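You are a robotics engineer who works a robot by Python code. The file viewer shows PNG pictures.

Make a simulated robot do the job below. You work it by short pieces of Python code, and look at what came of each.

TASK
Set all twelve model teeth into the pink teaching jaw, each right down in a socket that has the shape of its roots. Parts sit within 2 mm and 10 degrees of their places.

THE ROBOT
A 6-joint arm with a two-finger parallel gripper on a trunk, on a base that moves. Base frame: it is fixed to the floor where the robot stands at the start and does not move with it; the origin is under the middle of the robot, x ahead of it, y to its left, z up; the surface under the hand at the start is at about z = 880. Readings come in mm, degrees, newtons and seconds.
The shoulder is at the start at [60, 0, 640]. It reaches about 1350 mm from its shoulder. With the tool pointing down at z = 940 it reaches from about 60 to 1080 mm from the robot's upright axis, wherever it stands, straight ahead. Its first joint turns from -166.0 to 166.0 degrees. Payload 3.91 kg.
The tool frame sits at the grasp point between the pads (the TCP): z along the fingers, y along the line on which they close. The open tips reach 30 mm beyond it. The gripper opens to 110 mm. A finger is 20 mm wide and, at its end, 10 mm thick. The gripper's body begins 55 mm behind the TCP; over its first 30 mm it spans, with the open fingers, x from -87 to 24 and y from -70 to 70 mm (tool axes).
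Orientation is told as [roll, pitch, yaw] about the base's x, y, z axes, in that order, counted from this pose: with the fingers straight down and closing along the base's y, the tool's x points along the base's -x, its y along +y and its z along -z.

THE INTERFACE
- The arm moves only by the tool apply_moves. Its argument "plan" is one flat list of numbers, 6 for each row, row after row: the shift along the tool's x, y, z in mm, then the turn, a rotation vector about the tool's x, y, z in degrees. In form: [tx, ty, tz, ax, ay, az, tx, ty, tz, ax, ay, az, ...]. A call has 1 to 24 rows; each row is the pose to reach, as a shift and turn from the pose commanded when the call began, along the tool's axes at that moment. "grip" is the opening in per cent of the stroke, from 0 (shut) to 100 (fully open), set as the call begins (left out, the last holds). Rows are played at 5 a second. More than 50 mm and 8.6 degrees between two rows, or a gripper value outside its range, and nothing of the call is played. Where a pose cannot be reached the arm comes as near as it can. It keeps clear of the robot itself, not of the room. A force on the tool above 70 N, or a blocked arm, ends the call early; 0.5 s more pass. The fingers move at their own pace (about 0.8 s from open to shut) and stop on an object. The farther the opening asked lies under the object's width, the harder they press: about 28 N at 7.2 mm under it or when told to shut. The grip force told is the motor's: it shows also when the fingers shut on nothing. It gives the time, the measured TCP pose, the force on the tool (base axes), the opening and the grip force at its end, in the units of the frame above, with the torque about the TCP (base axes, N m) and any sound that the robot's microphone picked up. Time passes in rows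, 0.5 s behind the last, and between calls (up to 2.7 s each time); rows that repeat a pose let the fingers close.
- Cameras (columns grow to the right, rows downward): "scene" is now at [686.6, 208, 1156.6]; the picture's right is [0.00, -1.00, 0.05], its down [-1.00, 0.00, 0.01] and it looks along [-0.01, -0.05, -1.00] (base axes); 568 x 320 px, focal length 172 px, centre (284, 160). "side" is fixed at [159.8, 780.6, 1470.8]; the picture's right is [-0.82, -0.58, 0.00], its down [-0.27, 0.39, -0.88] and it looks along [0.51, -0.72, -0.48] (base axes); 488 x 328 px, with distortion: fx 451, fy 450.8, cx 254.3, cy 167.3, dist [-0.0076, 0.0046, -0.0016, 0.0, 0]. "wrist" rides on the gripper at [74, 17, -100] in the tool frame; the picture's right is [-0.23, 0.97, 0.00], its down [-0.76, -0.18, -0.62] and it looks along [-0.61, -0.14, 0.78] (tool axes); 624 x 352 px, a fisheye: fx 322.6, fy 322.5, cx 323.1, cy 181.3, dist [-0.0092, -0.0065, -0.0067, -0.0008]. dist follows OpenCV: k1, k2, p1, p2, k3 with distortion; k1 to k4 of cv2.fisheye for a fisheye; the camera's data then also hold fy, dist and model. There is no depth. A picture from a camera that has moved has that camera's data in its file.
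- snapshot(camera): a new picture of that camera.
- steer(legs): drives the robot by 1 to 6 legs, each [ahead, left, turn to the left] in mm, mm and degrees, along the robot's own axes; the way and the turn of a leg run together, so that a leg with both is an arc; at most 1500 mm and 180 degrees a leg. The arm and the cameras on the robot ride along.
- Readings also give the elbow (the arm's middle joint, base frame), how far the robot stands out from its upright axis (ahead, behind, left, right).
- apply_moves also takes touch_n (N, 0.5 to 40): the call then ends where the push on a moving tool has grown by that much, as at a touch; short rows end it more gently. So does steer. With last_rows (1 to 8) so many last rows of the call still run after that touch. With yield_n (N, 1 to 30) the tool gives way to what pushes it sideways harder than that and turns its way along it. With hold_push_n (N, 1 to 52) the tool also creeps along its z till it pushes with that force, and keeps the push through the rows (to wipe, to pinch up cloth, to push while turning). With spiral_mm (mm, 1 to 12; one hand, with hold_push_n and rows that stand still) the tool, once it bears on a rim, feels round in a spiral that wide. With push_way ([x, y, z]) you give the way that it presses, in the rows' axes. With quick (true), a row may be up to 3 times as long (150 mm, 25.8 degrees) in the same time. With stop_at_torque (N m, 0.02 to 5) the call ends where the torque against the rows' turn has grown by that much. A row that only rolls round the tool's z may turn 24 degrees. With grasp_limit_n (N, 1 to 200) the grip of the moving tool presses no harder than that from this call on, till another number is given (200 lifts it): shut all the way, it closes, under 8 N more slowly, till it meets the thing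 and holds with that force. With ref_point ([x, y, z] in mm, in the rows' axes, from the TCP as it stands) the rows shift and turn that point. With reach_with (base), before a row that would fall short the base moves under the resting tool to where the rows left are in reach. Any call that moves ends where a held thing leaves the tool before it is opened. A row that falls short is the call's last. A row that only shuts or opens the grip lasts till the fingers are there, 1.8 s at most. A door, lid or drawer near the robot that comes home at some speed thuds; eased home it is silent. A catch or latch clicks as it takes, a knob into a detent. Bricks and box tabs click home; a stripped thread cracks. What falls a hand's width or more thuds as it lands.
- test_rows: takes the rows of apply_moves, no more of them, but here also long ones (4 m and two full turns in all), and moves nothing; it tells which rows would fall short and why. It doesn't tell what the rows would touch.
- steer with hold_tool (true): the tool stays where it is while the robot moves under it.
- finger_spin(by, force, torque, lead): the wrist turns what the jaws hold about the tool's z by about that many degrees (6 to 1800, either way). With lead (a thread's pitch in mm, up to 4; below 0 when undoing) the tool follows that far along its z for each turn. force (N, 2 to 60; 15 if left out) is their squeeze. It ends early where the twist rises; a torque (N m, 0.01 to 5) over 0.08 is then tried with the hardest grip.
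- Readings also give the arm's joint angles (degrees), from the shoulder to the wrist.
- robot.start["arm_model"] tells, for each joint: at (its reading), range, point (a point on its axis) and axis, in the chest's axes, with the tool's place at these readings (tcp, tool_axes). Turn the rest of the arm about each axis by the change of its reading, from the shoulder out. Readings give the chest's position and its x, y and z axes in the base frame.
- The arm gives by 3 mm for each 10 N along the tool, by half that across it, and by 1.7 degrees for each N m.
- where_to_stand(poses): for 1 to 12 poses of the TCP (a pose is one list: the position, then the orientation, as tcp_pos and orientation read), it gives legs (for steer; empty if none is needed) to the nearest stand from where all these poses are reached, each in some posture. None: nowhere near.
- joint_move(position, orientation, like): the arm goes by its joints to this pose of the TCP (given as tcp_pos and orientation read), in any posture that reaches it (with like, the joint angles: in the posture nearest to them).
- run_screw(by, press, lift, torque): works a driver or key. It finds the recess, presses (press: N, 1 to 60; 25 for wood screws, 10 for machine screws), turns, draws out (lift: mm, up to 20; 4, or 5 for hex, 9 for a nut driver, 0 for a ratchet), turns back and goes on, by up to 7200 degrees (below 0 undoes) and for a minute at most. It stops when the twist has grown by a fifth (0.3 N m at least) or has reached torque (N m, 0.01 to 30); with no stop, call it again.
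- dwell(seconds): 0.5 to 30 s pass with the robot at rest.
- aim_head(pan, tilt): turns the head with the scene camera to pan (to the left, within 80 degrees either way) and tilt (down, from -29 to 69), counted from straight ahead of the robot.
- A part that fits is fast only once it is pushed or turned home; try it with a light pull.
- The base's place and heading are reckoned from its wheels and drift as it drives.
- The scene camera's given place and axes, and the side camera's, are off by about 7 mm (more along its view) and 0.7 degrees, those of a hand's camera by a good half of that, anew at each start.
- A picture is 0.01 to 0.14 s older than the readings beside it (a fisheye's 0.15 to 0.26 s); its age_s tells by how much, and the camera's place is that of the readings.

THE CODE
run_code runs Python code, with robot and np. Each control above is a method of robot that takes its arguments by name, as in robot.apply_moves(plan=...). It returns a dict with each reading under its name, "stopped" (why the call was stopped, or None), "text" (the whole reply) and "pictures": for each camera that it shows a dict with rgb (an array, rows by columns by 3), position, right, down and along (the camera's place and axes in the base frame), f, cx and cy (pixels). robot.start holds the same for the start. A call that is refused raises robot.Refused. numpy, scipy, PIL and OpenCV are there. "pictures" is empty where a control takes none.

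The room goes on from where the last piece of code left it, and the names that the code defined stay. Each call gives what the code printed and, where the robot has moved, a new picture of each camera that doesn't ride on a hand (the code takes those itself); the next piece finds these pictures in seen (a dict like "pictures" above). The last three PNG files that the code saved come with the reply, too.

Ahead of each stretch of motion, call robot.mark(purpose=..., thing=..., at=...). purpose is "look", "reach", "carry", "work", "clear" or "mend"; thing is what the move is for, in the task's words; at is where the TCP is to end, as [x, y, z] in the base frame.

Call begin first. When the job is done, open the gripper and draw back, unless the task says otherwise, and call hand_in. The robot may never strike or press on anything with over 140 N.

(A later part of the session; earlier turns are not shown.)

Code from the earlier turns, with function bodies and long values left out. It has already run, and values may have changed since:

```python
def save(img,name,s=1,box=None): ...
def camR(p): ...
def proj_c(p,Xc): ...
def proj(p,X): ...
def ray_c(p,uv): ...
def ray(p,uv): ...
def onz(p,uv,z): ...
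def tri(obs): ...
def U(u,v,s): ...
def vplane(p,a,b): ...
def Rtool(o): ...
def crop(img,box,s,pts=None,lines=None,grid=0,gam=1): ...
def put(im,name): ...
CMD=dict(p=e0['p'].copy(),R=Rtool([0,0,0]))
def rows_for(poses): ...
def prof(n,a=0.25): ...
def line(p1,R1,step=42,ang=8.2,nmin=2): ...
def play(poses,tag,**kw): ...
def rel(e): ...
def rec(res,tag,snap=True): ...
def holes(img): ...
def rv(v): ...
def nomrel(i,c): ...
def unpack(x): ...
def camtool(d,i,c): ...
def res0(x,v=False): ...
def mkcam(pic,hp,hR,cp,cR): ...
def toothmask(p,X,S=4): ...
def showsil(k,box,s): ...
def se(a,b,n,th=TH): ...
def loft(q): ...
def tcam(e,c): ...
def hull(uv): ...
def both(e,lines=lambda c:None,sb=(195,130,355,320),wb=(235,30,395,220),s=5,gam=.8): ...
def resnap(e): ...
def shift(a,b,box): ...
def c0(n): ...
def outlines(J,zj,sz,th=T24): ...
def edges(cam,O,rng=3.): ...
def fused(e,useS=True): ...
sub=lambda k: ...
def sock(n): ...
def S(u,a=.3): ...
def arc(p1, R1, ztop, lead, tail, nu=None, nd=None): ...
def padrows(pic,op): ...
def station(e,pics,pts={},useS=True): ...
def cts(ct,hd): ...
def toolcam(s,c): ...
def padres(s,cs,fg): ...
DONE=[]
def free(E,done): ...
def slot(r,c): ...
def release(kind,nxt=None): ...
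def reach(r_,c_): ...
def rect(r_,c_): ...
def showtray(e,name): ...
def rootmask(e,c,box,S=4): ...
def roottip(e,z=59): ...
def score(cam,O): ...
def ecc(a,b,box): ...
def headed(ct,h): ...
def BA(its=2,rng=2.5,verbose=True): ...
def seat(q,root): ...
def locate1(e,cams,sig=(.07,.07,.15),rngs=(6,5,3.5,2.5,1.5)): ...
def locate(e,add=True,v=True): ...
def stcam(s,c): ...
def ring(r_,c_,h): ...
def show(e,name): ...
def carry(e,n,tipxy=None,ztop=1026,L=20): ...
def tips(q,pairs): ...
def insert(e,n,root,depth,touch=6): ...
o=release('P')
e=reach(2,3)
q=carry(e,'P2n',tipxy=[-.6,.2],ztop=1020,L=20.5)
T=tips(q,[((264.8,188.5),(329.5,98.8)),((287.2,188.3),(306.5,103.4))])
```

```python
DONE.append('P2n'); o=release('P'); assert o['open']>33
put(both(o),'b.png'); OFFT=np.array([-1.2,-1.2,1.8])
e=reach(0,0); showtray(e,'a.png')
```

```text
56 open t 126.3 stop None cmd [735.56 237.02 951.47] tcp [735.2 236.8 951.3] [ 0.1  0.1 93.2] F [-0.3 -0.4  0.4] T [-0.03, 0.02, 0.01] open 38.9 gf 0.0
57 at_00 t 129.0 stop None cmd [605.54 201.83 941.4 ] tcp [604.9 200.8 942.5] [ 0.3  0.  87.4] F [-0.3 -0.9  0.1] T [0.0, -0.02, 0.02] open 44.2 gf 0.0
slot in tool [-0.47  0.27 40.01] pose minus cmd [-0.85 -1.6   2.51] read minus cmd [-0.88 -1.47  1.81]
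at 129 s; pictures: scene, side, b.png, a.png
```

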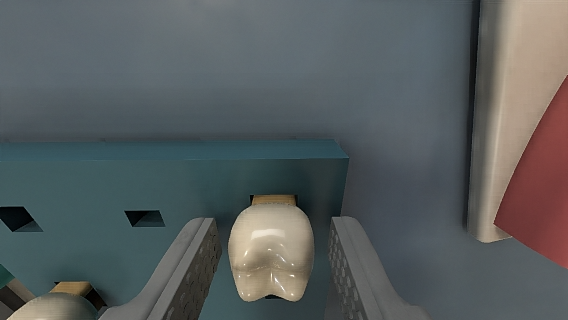

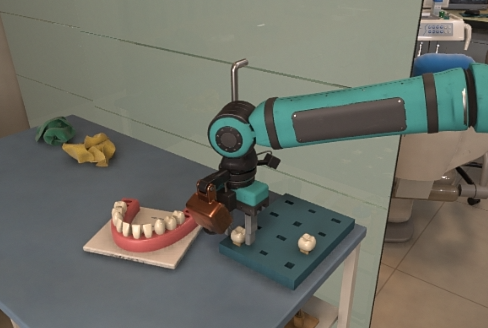

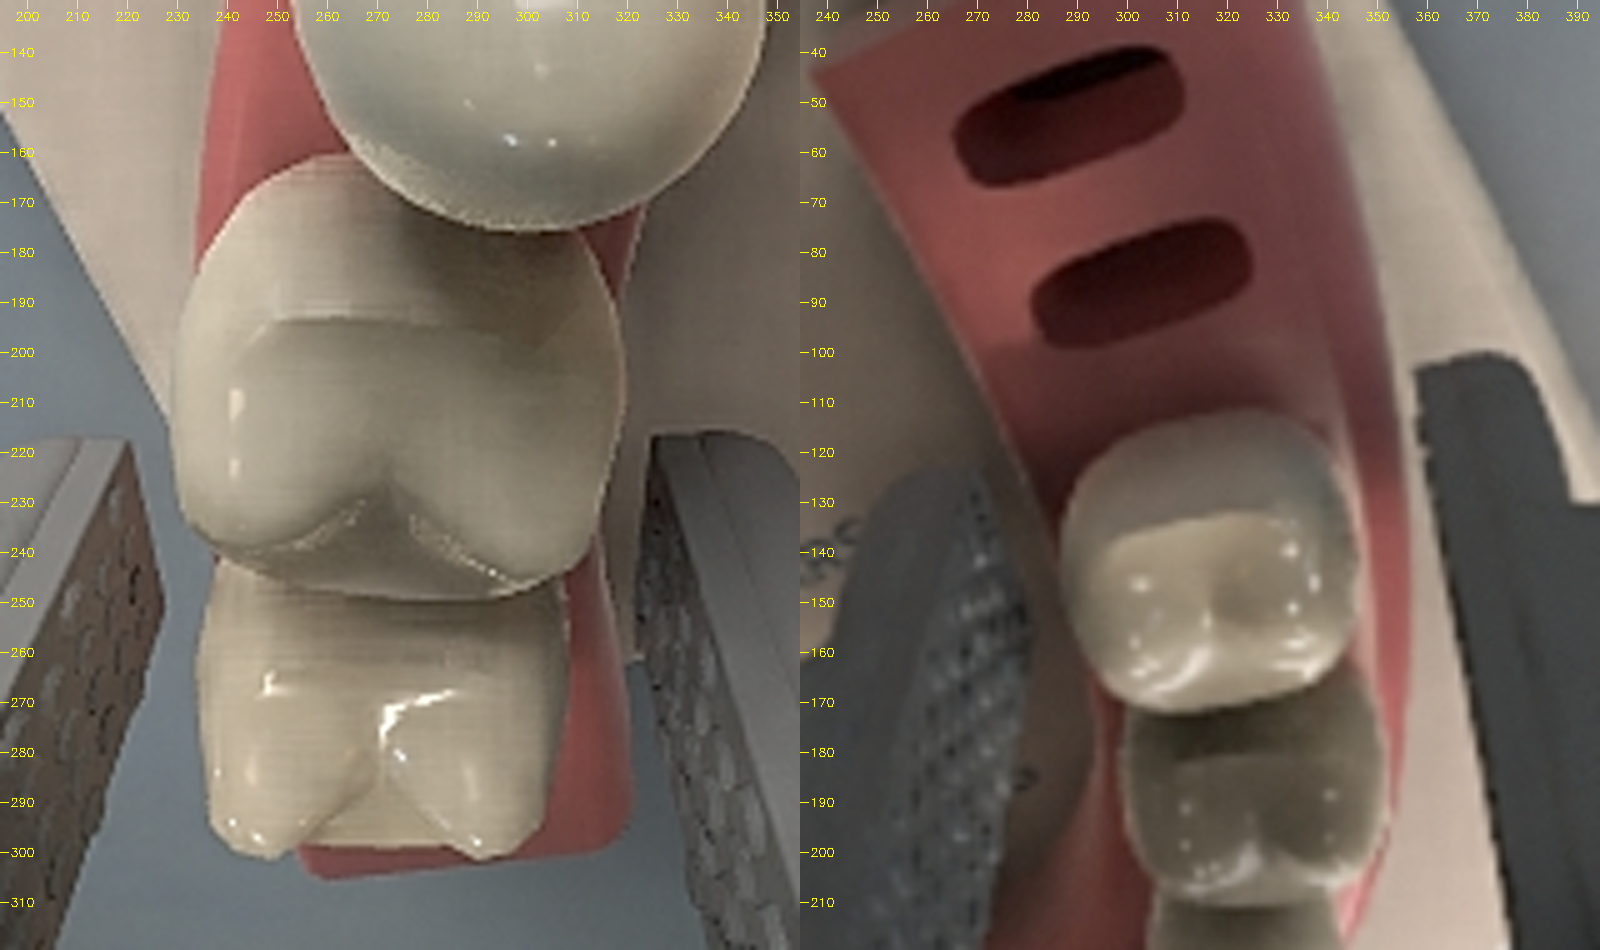

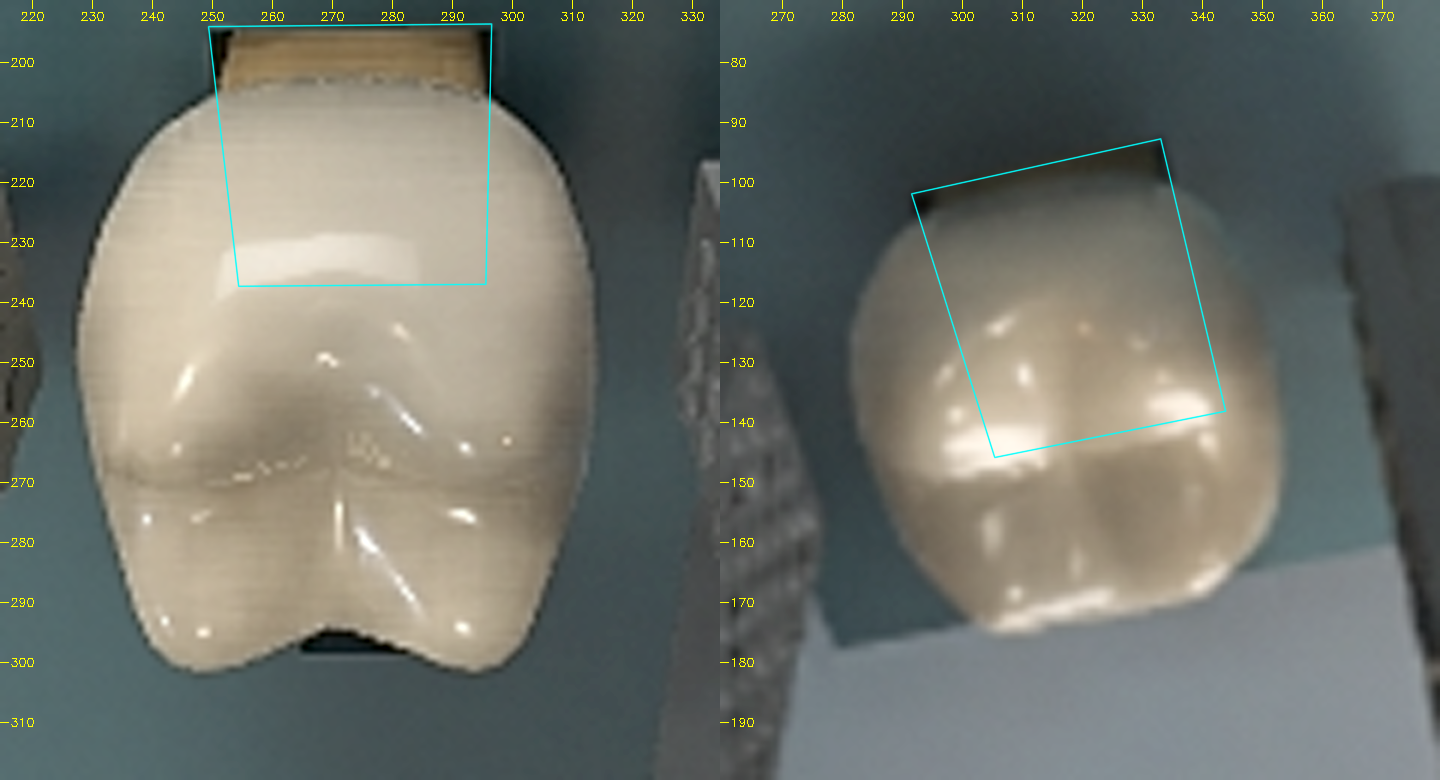

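```python
q=carry(e,'Mf',ztop=1020,L=20.5)
```

```text
58 grip t 129.5 stop None cmd [605.54 201.83 941.4 ] tcp [604.9 200.5 942.3] [ 0.3  0.1 87.4] F [-0.1  0.1 -0.4] T [0.0, -0.03, -0.02] open 29.0 gf 28.2
slot in tool at grip [-0.74  0.23 39.78]
59 pre_Mf t 132.7 stop None cmd [879.71 253.37 985.79] tcp [879.1 253.2 986.7] [ -0.1  -0.1 117.1] F [ 0.  -0.5 -0.5] T [0.03, 0.01, -0.04] open 29.0 gf 28.2
w 76 [0.08 0.18] | seen pose [878.75 253.27 987.47] [ -0.05   0.01 117.13] minus read [-0.2   0.3   0.64] minus cmd [-0.96 -0.1   1.68] wrist later/earlier [-0.15  0.23  0.49]
tip [-0.74  0.11 60.28] socket in tool [-0.16  0.56 65.65]
at 133 s; pictures: scene, side, a.png
```

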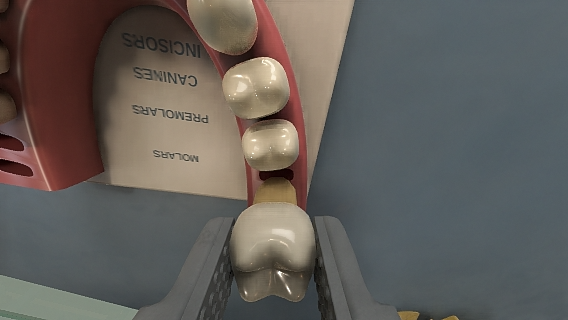

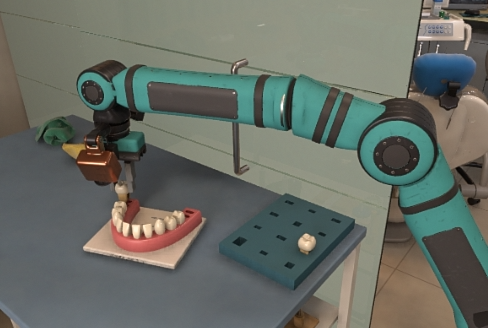

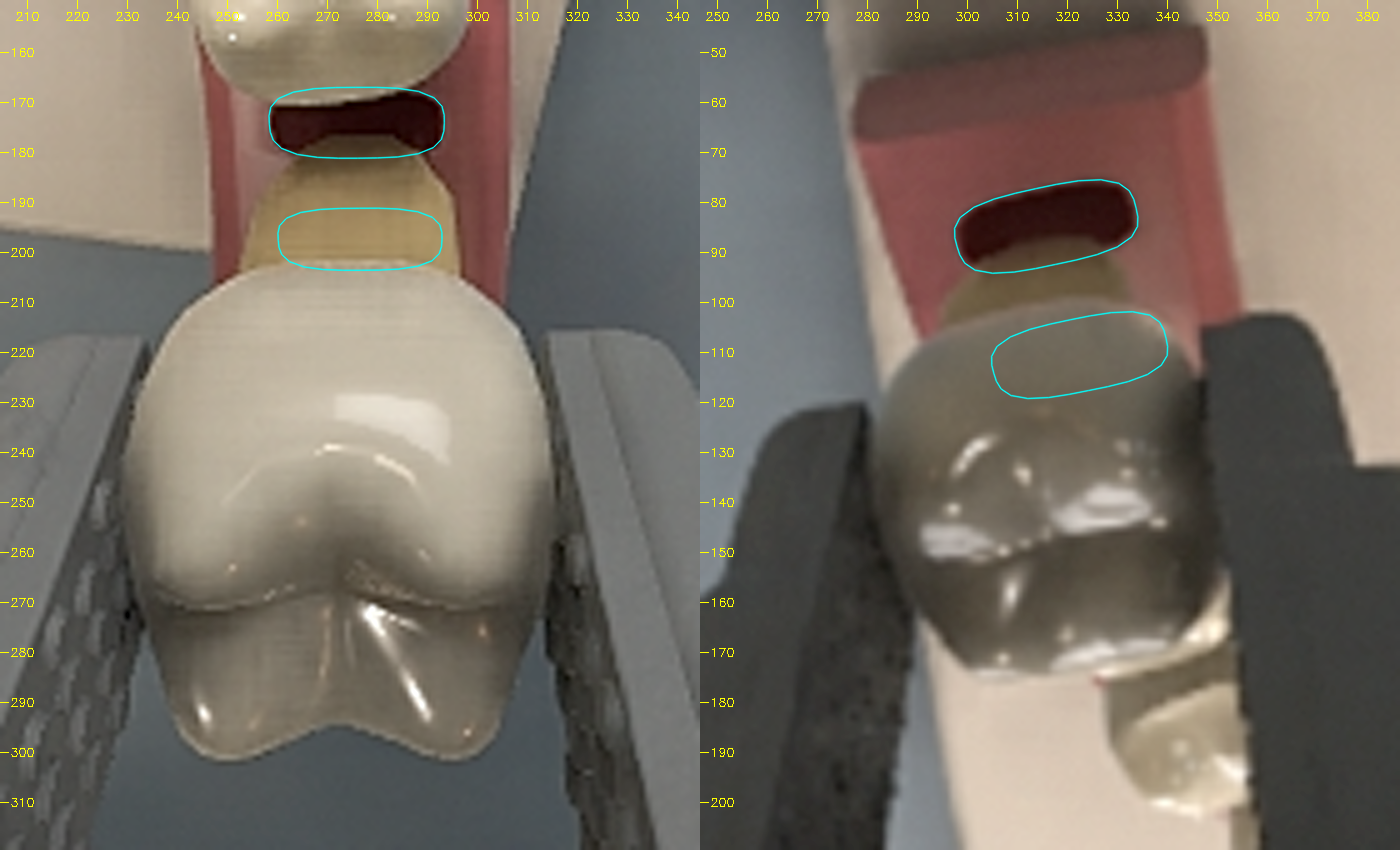

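```python
def mtips(q,a,b,z=60):
    s=q['st']; A=onz(toolcam(s,'s'),a,z)[0]; B=onz(toolcam(s,'w'),b,z)[0]; print(A,B); return (A+B)/2
T=mtips(q,(276,176.3),(314,87.5))
k=seat(q,[T[0],.1])
```

```text
[-10.21   0.15  60.  ] [ 9.38  0.05 60.  ]
correction [-0.22  0.06  0.  ] down 34.16392870152595
60 in_Mf t 134.9 stop None cmd [879.5  253.43 951.63] tcp [879.5 253.1 954.9] [ -0.1  -0.1 117.1] F [0.  0.4 2.4] T [-0.03, 0.05, -0.02] open 29.0 gf 28.0
[]
w 56 [0.06 0.17] | seen pose [878.85 253.48 955.22] [ -0.04  -0.02 117.13] minus read [-0.05  0.16 -0.05] minus cmd [-0.65  0.05  3.59] wrist later/earlier [-0.03  0.12 -0.03]
socket in tool [-0.    0.71 33.41] crown base expected 33.37520726552059
at 135 s; pictures: scene, side, b.png
```

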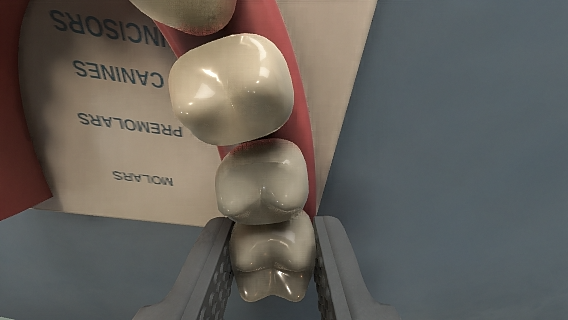

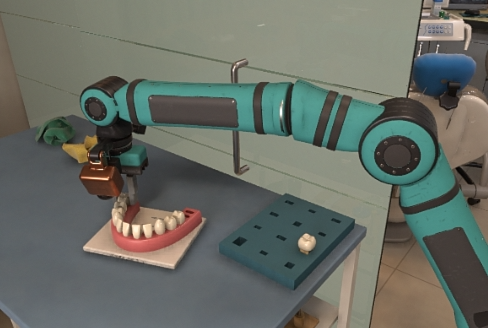

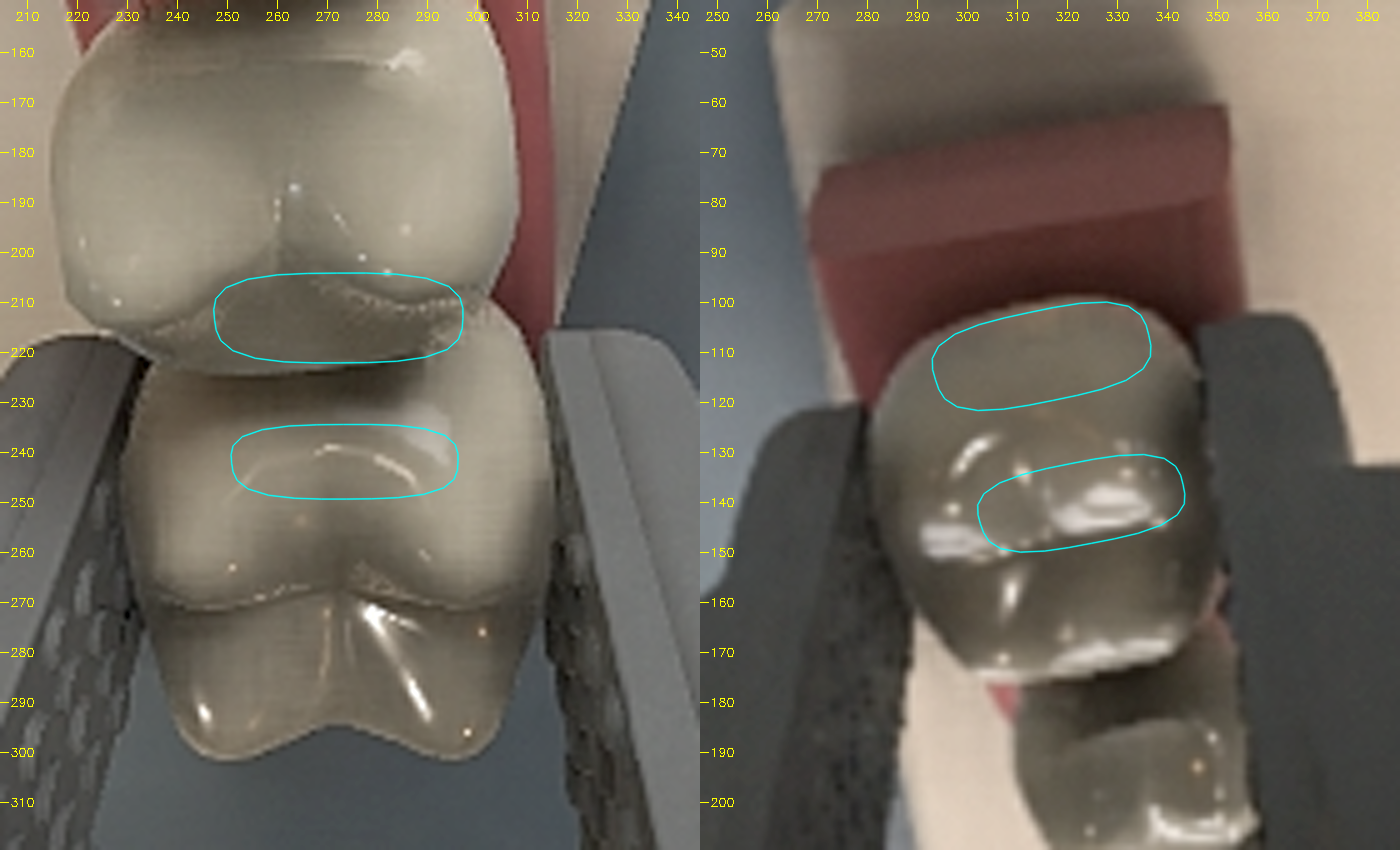

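```python
DONE.append('Mf'); o=release('M'); assert o['open']>38
put(both(o),'b.png'); OFFT=np.array([-1.0,-1.5,1.9])
e=reach(2,1); showtray(e,'a.png')
```

```text
61 open t 135.6 stop None cmd [879.5  253.43 951.63] tcp [879.1 252.9 953.4] [  0.    0.  117.1] F [-0.1  0.3  1. ] T [-0.03, -0.01, 0.03] open 44.3 gf 0.0
62 at_21 t 139.9 stop None cmd [482.74 147.63 941.3 ] tcp [483.2 145.5 942.6] [ 0.   0.1 87.3] F [-0.5  0.   0.2] T [0.03, -0.01, 0.01] open 44.3 gf 0.0
slot in tool [ 0.01  1.35 39.62] pose minus cmd [ 0.35 -1.44  2.22] read minus cmd [ 0.26 -1.72  1.76]
at 140 s; pictures: scene, side, b.png, a.png
```

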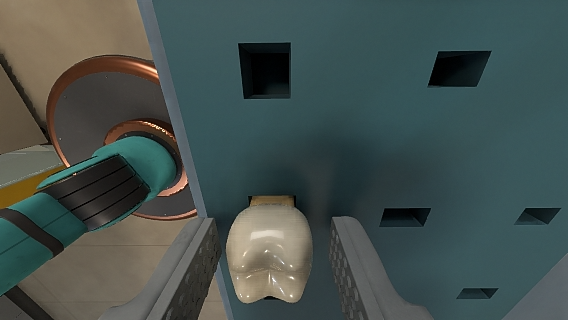

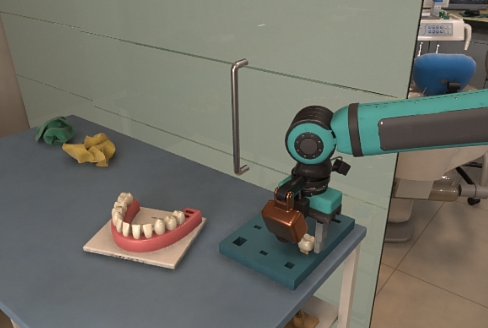

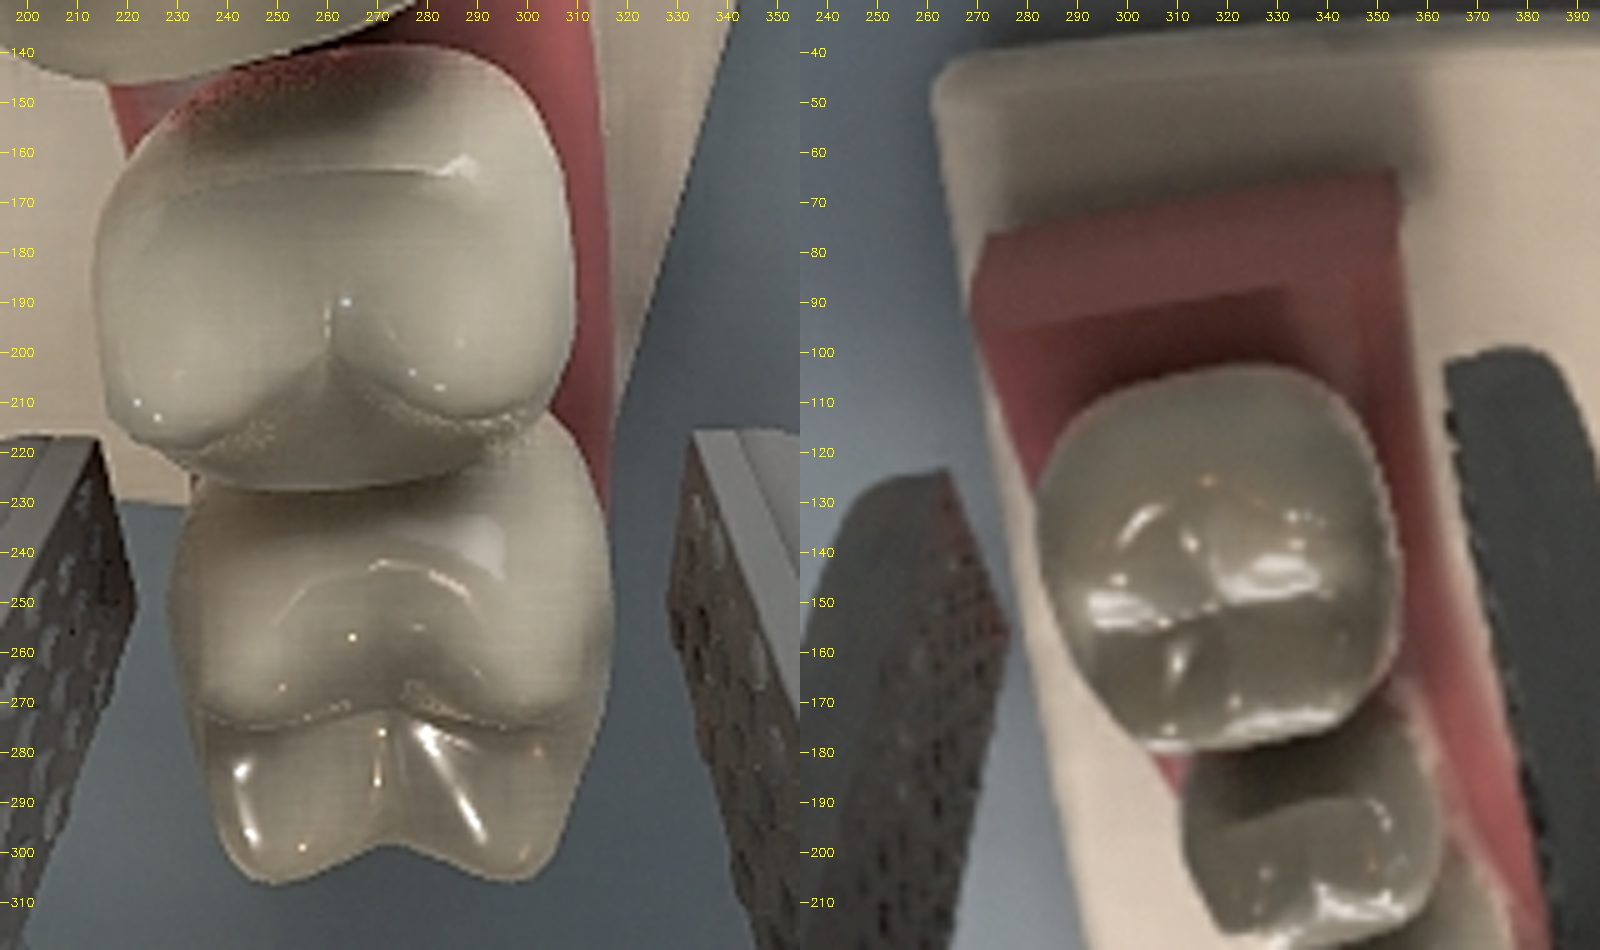

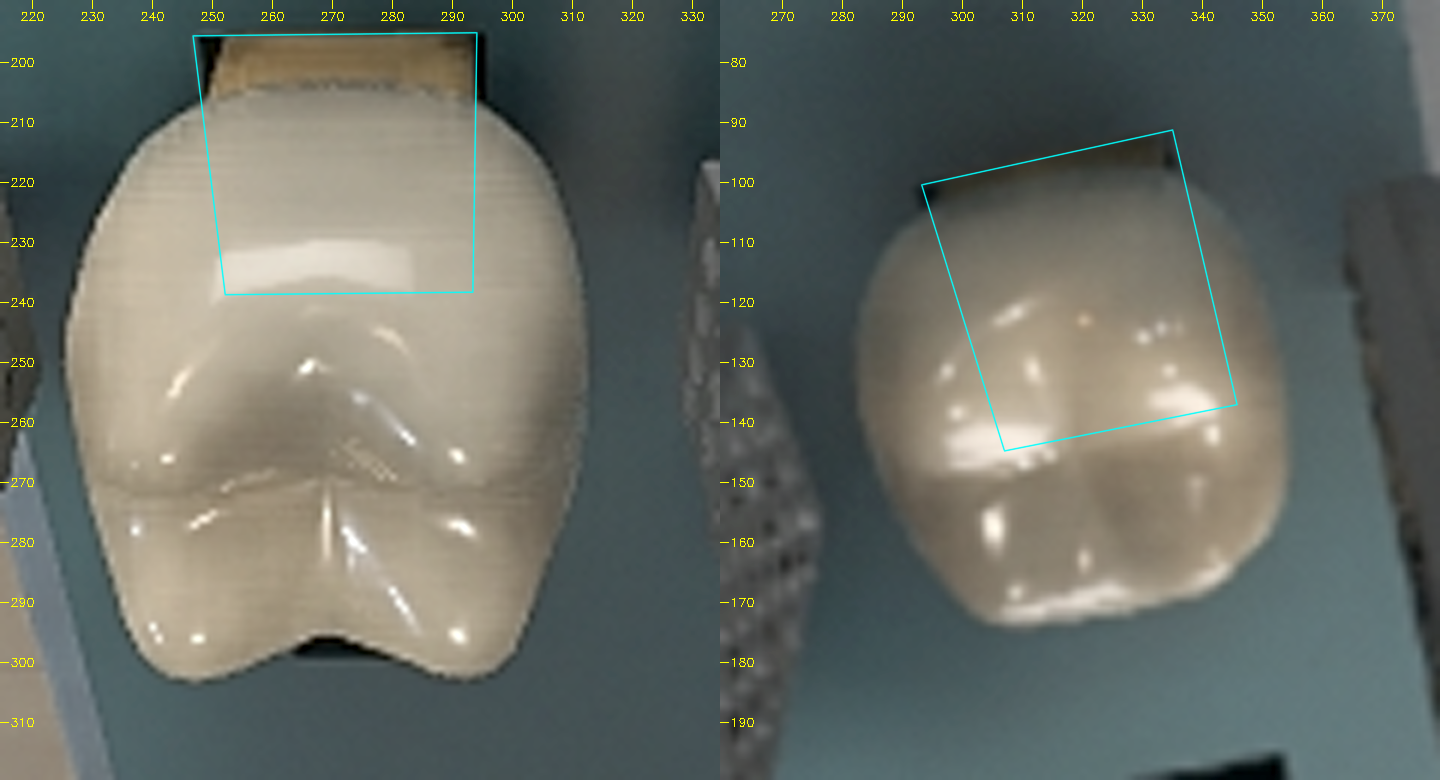

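```python
q=carry(e,'Mn',ztop=1016,L=20.5)
```

```text
63 grip t 140.6 stop None cmd [482.74 147.63 941.3 ] tcp [483.1 145.7 942.6] [ 0.1  0.2 87.3] F [ 0.1 -0.7 -0.8] T [0.06, -0.01, 0.03] open 29.4 gf 27.9
slot in tool at grip [ 0.23  1.22 39.65]
64 pre_Mn t 143.5 stop None cmd [739.52 207.7  985.67] tcp [737.9 207.9 987.5] [ 0.   0.2 99.8] F [-0.2  0.1 -0.9] T [0.03, 0.05, 0.01] open 29.4 gf 27.9
w 20 [0.07 0.19] | seen pose [738.42 207.52 987.68] [ 0.    0.21 99.83] minus read [0.1  0.06 0.32] minus cmd [-1.1  -0.18  2.01] wrist later/earlier [0.08 0.05 0.25]
tip [ 0.23  0.61 60.15] socket in tool [ 0.61  0.66 65.87]
at 144 s; pictures: scene, side, a.png
```

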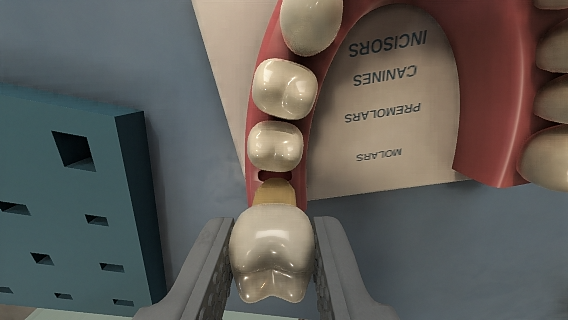

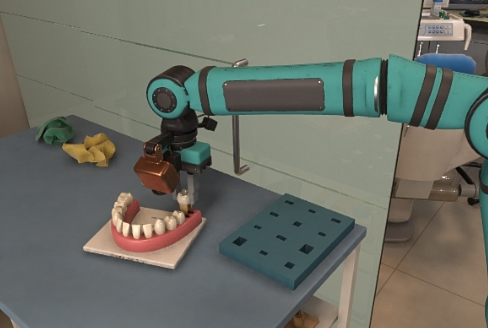

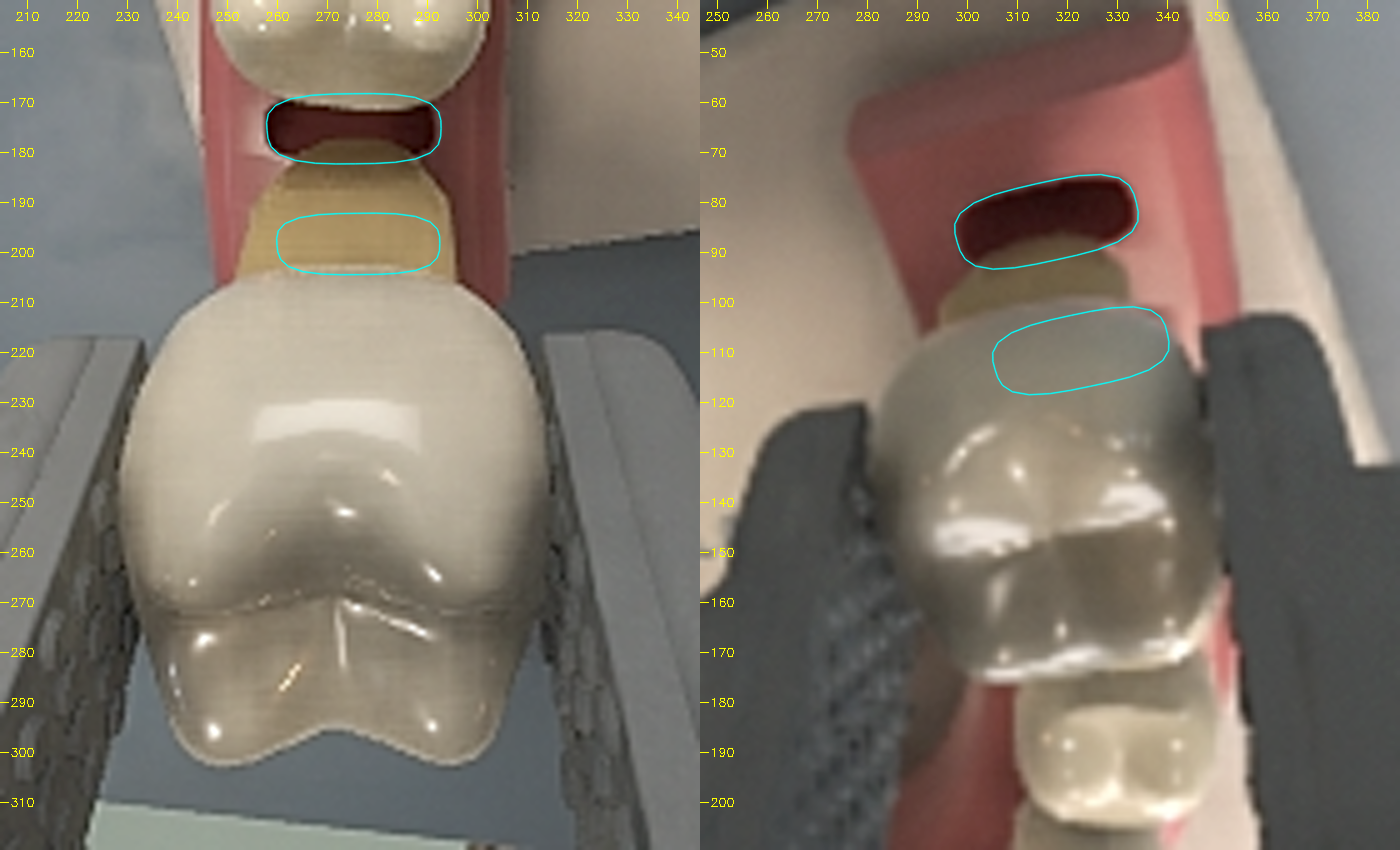

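```python
T=mtips(q,(275.3,177.2),(314.2,87.2))
k=seat(q,[T[0],.15])
```

```text
[-9.77  0.34 60.  ] [ 9.53  0.2  60.  ]
correction [-0.4  -0.45  0.  ] down 34.264332266471115
65 in_Mn t 145.8 stop None cmd [739.12 207.25 951.4 ] tcp [739.7 206.6 954.3] [-0.1  0.1 99.8] F [0.4 1.2 2.9] T [0.05, 0.0, -0.02] open 29.4 gf 27.8
[]
seen pose [739.07 206.66 954.87] [-0.09  0.13 99.82] minus read [0. 0. 0.] minus cmd [-0.05 -0.58  3.47] wrist later/earlier [0. 0. 0.]
socket in tool [-0.18  1.21 33.05] crown base expected 33.24932601354173
at 146 s; pictures: scene, side, b.png
```

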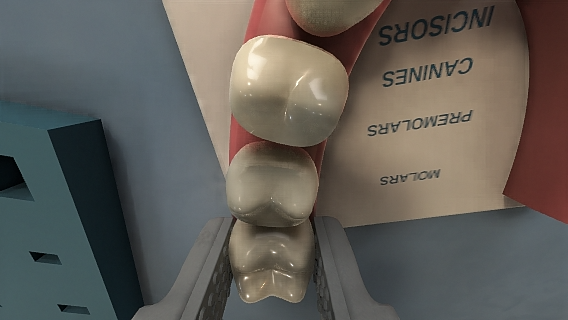

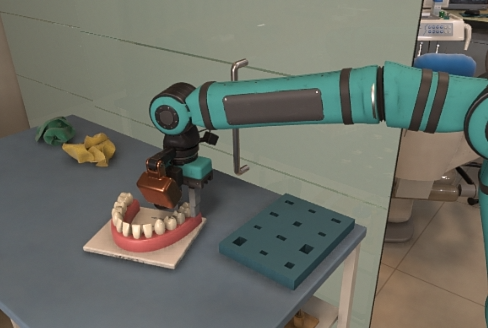

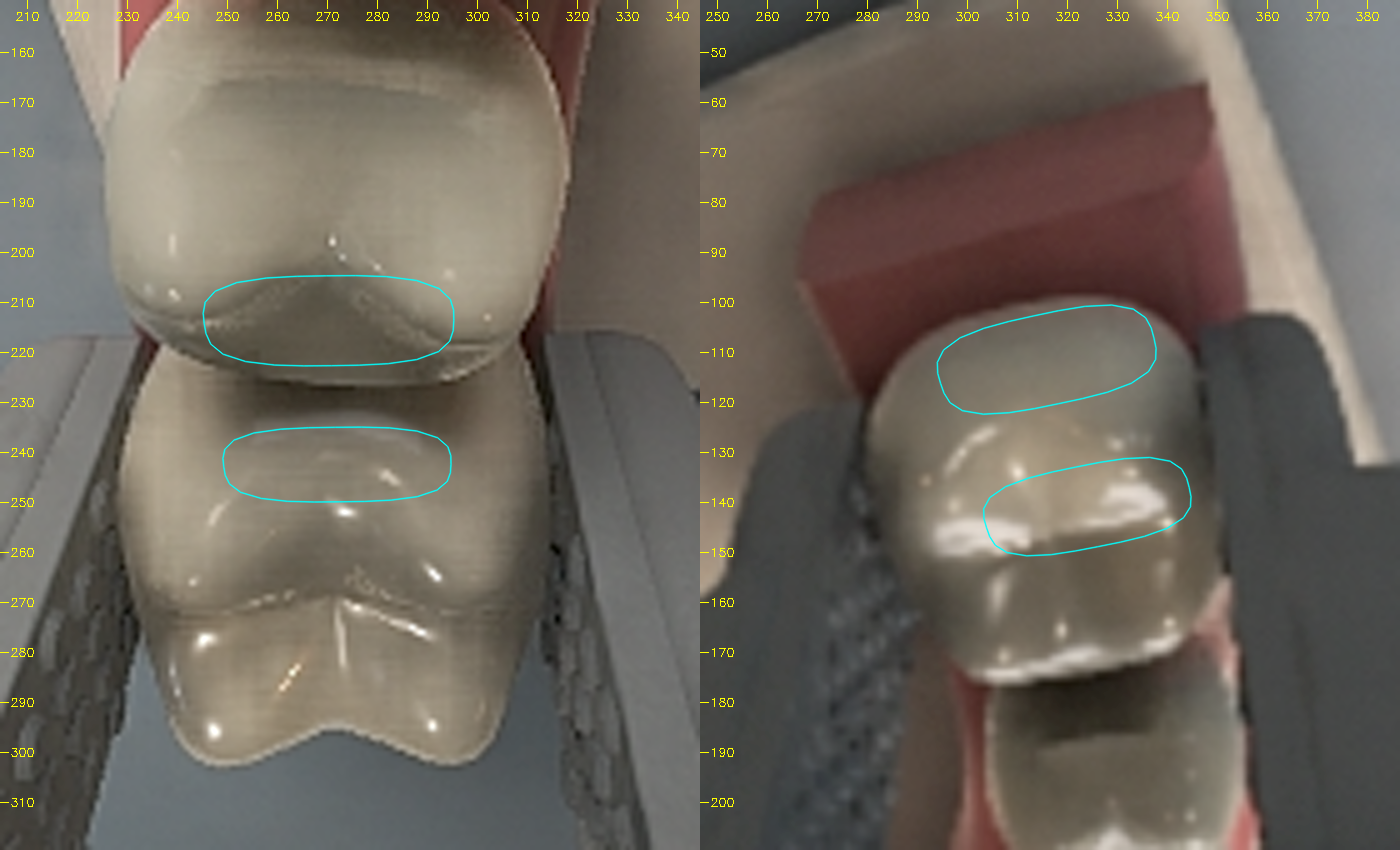

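```python
DONE.append('Mn')
p0=CMD['p'].copy(); tgt=np.array([790,245,1090.]); N=9
ps=[(p0,CMD['R'])]+[(np.r_[(p0+(tgt-p0)*S((j-3)/6))[:2],p0[2]+(tgt[2]-p0[2])*S(j/N)],CMD['R']) for j in range(1,N+1)]
print(robot.test_rows(plan=rows_for(ps))['text'])
robot.mark(purpose='clear',thing='model tooth (molar)',at=list(tgt))
z=play(ps,'away',grip=100)
z['d']=robot.snapshot(camera='side')['pictures']['side']
put(crop(z['s']['rgb'],(170,20,420,200),6),'a.png'); put(crop(z['w']['rgb'],(170,0,450,200),5),'b.png'); put(crop(z['d']['rgb'],(75,180,215,275),10),'c.png')
```

```text
every row is in reach
66 away t 148.9 stop None cmd [ 790.  245. 1090.] tcp [ 790.   243.9 1091.8] [ 0.1  0.2 99.8] F [ 0.3 -0.1 -1. ] T [-0.01, 0.03, 0.01] open 109.6 gf 0.0
at 149 s; pictures: scene, side, a.png, b.png, c.png
```

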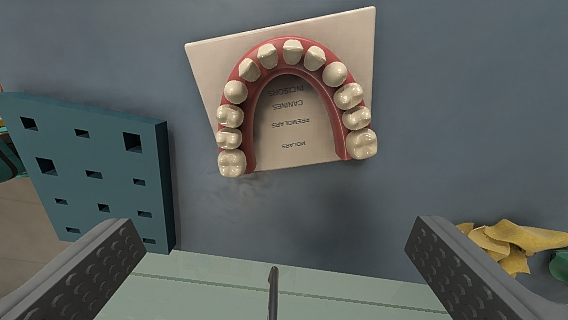

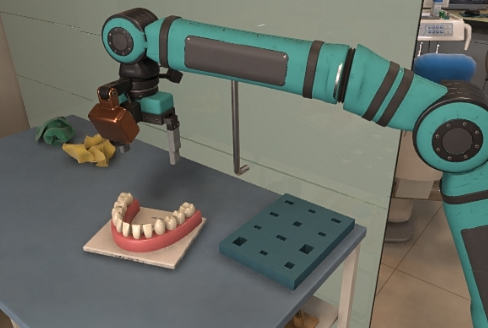

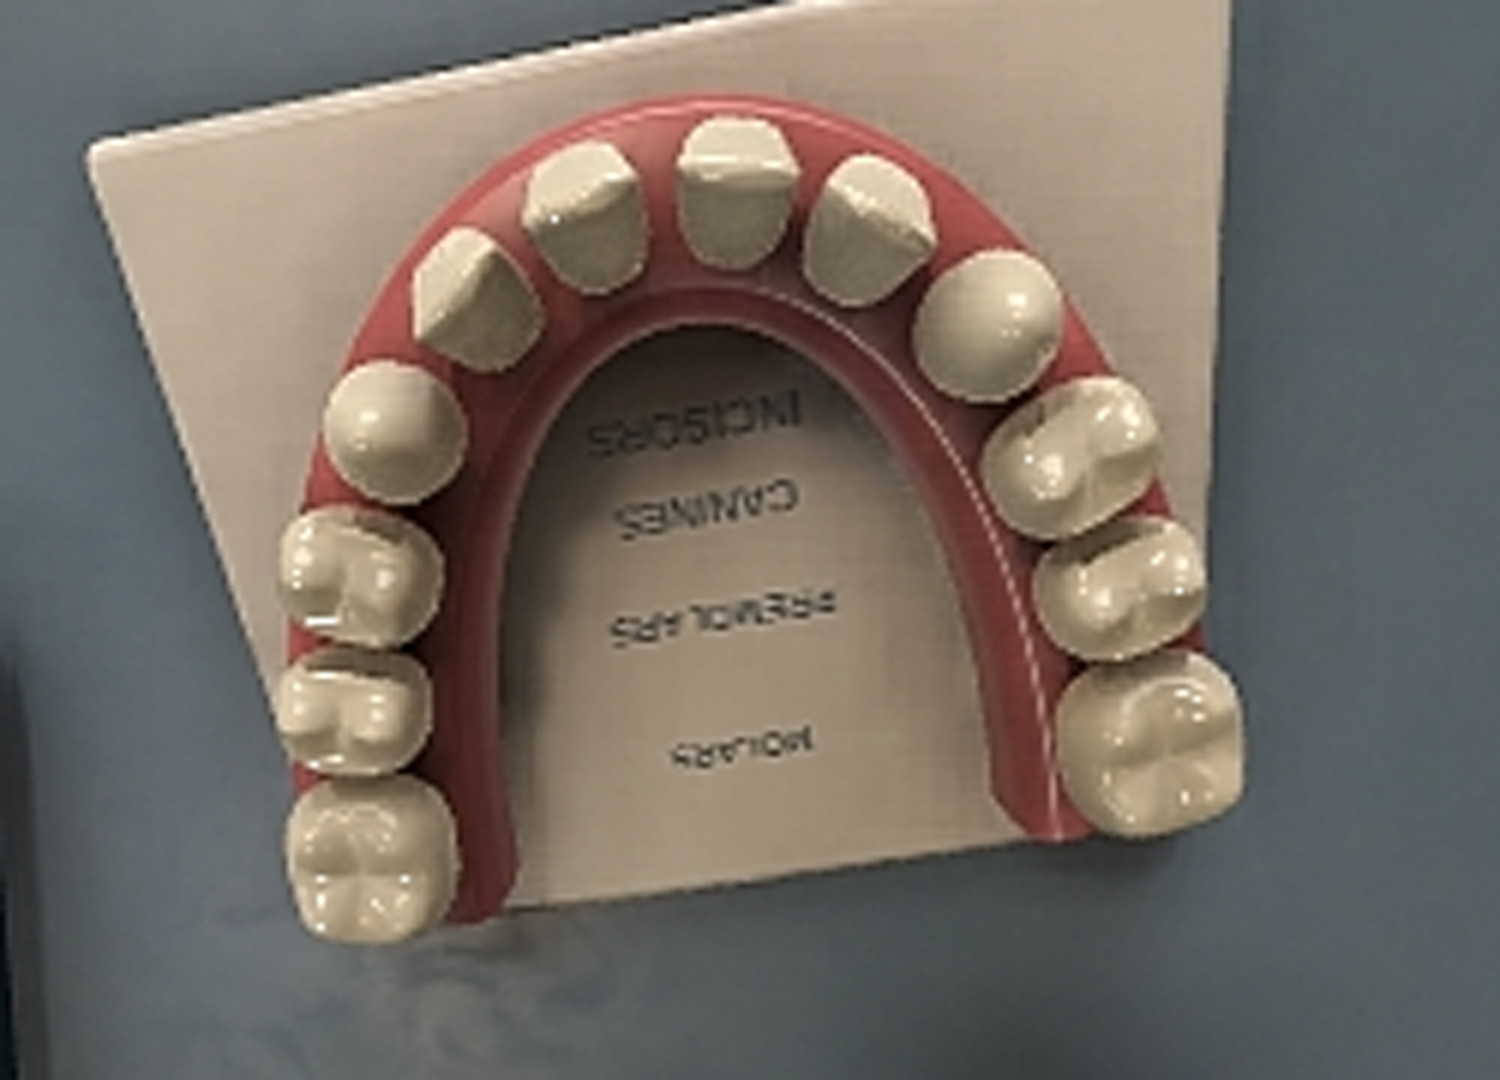

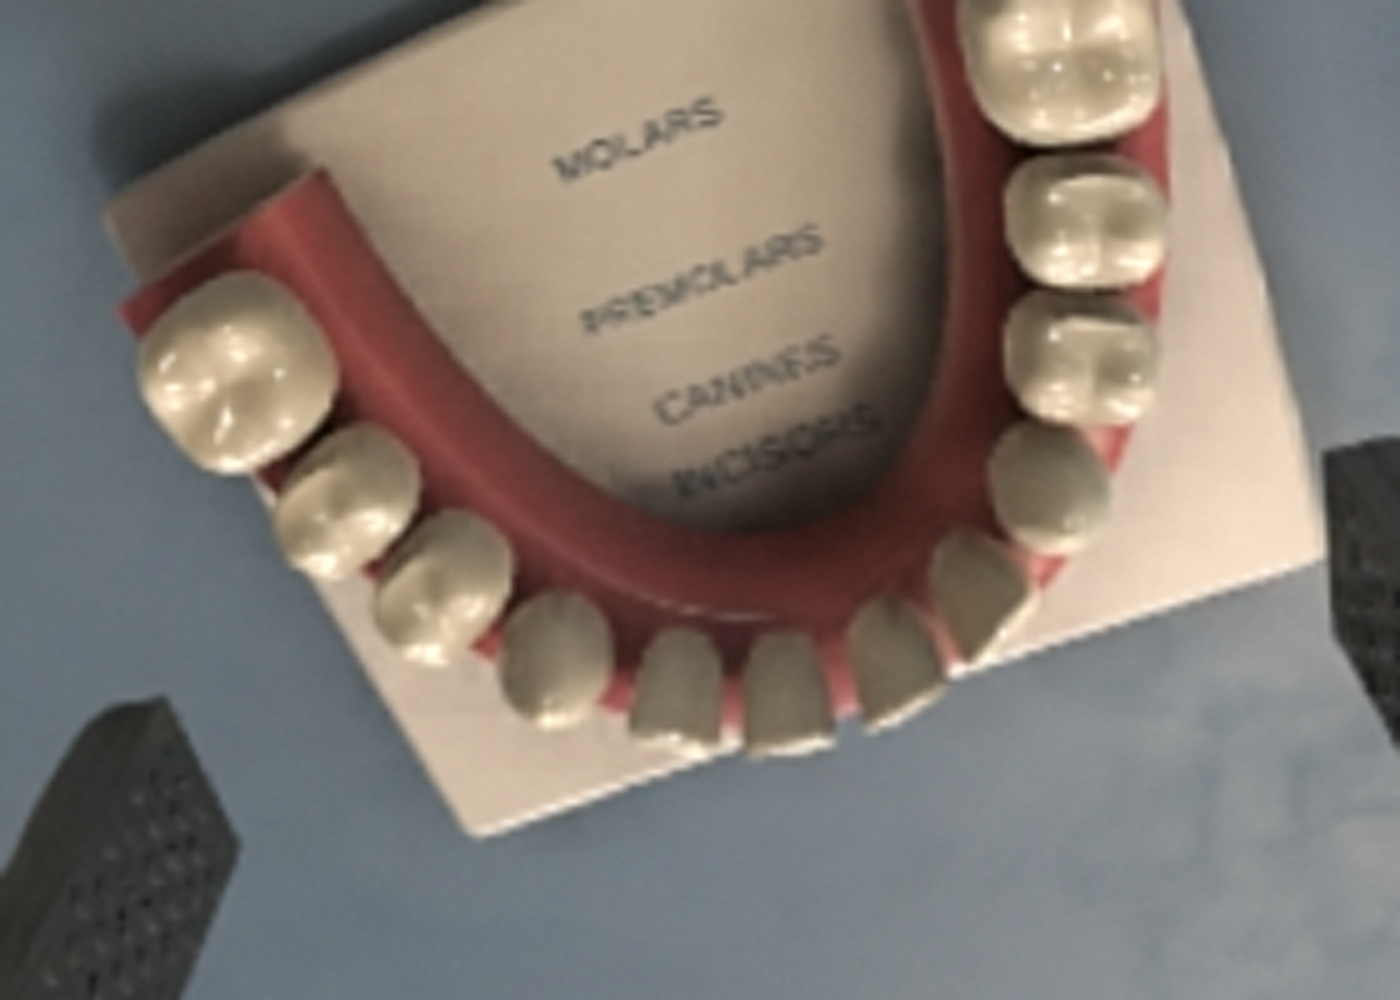

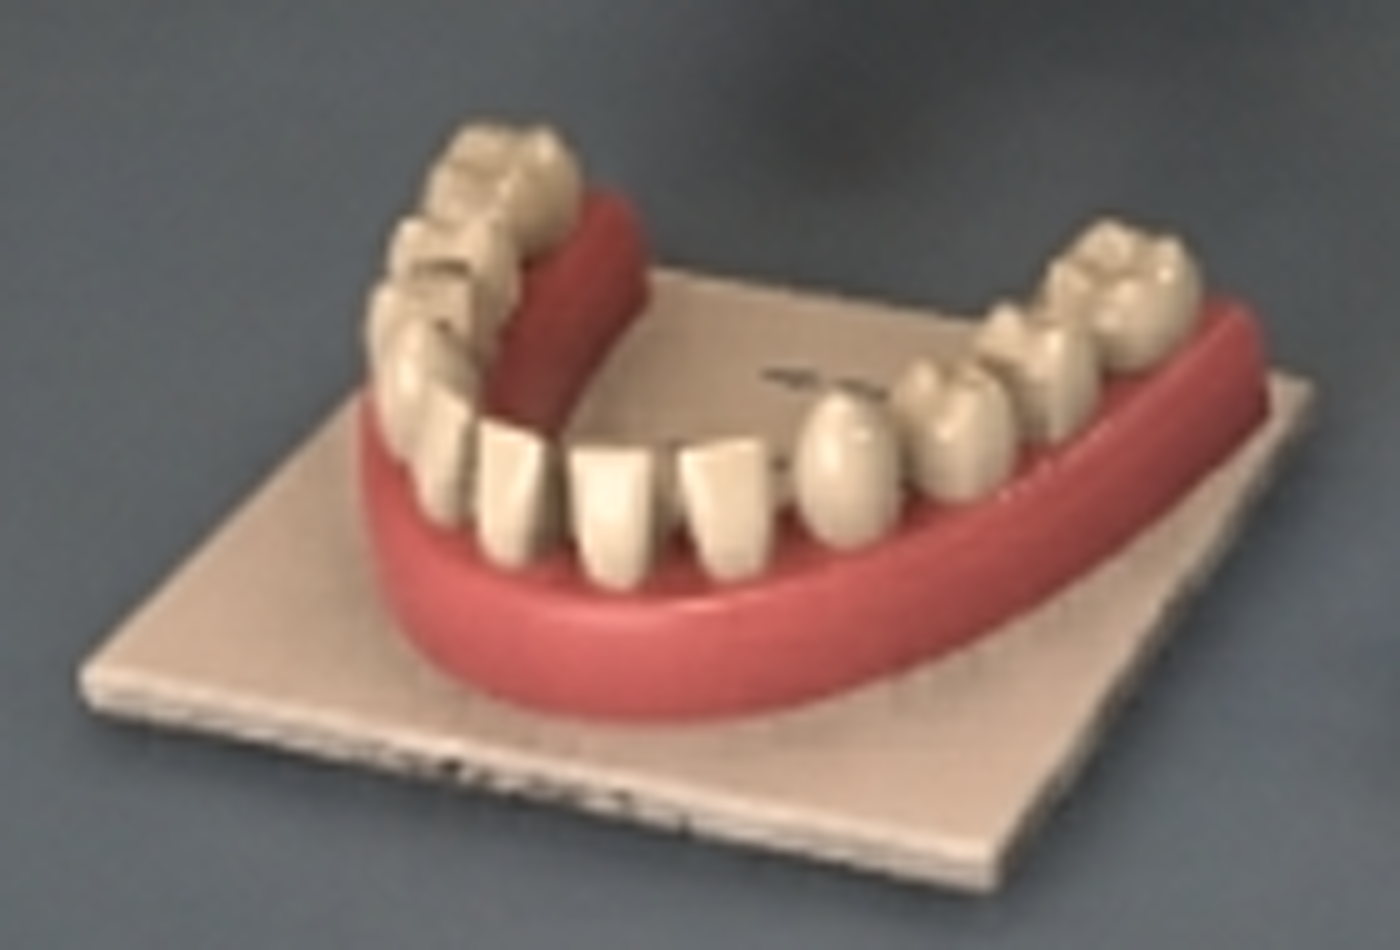

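Request:
hand_in()

```text
Handed in.
```

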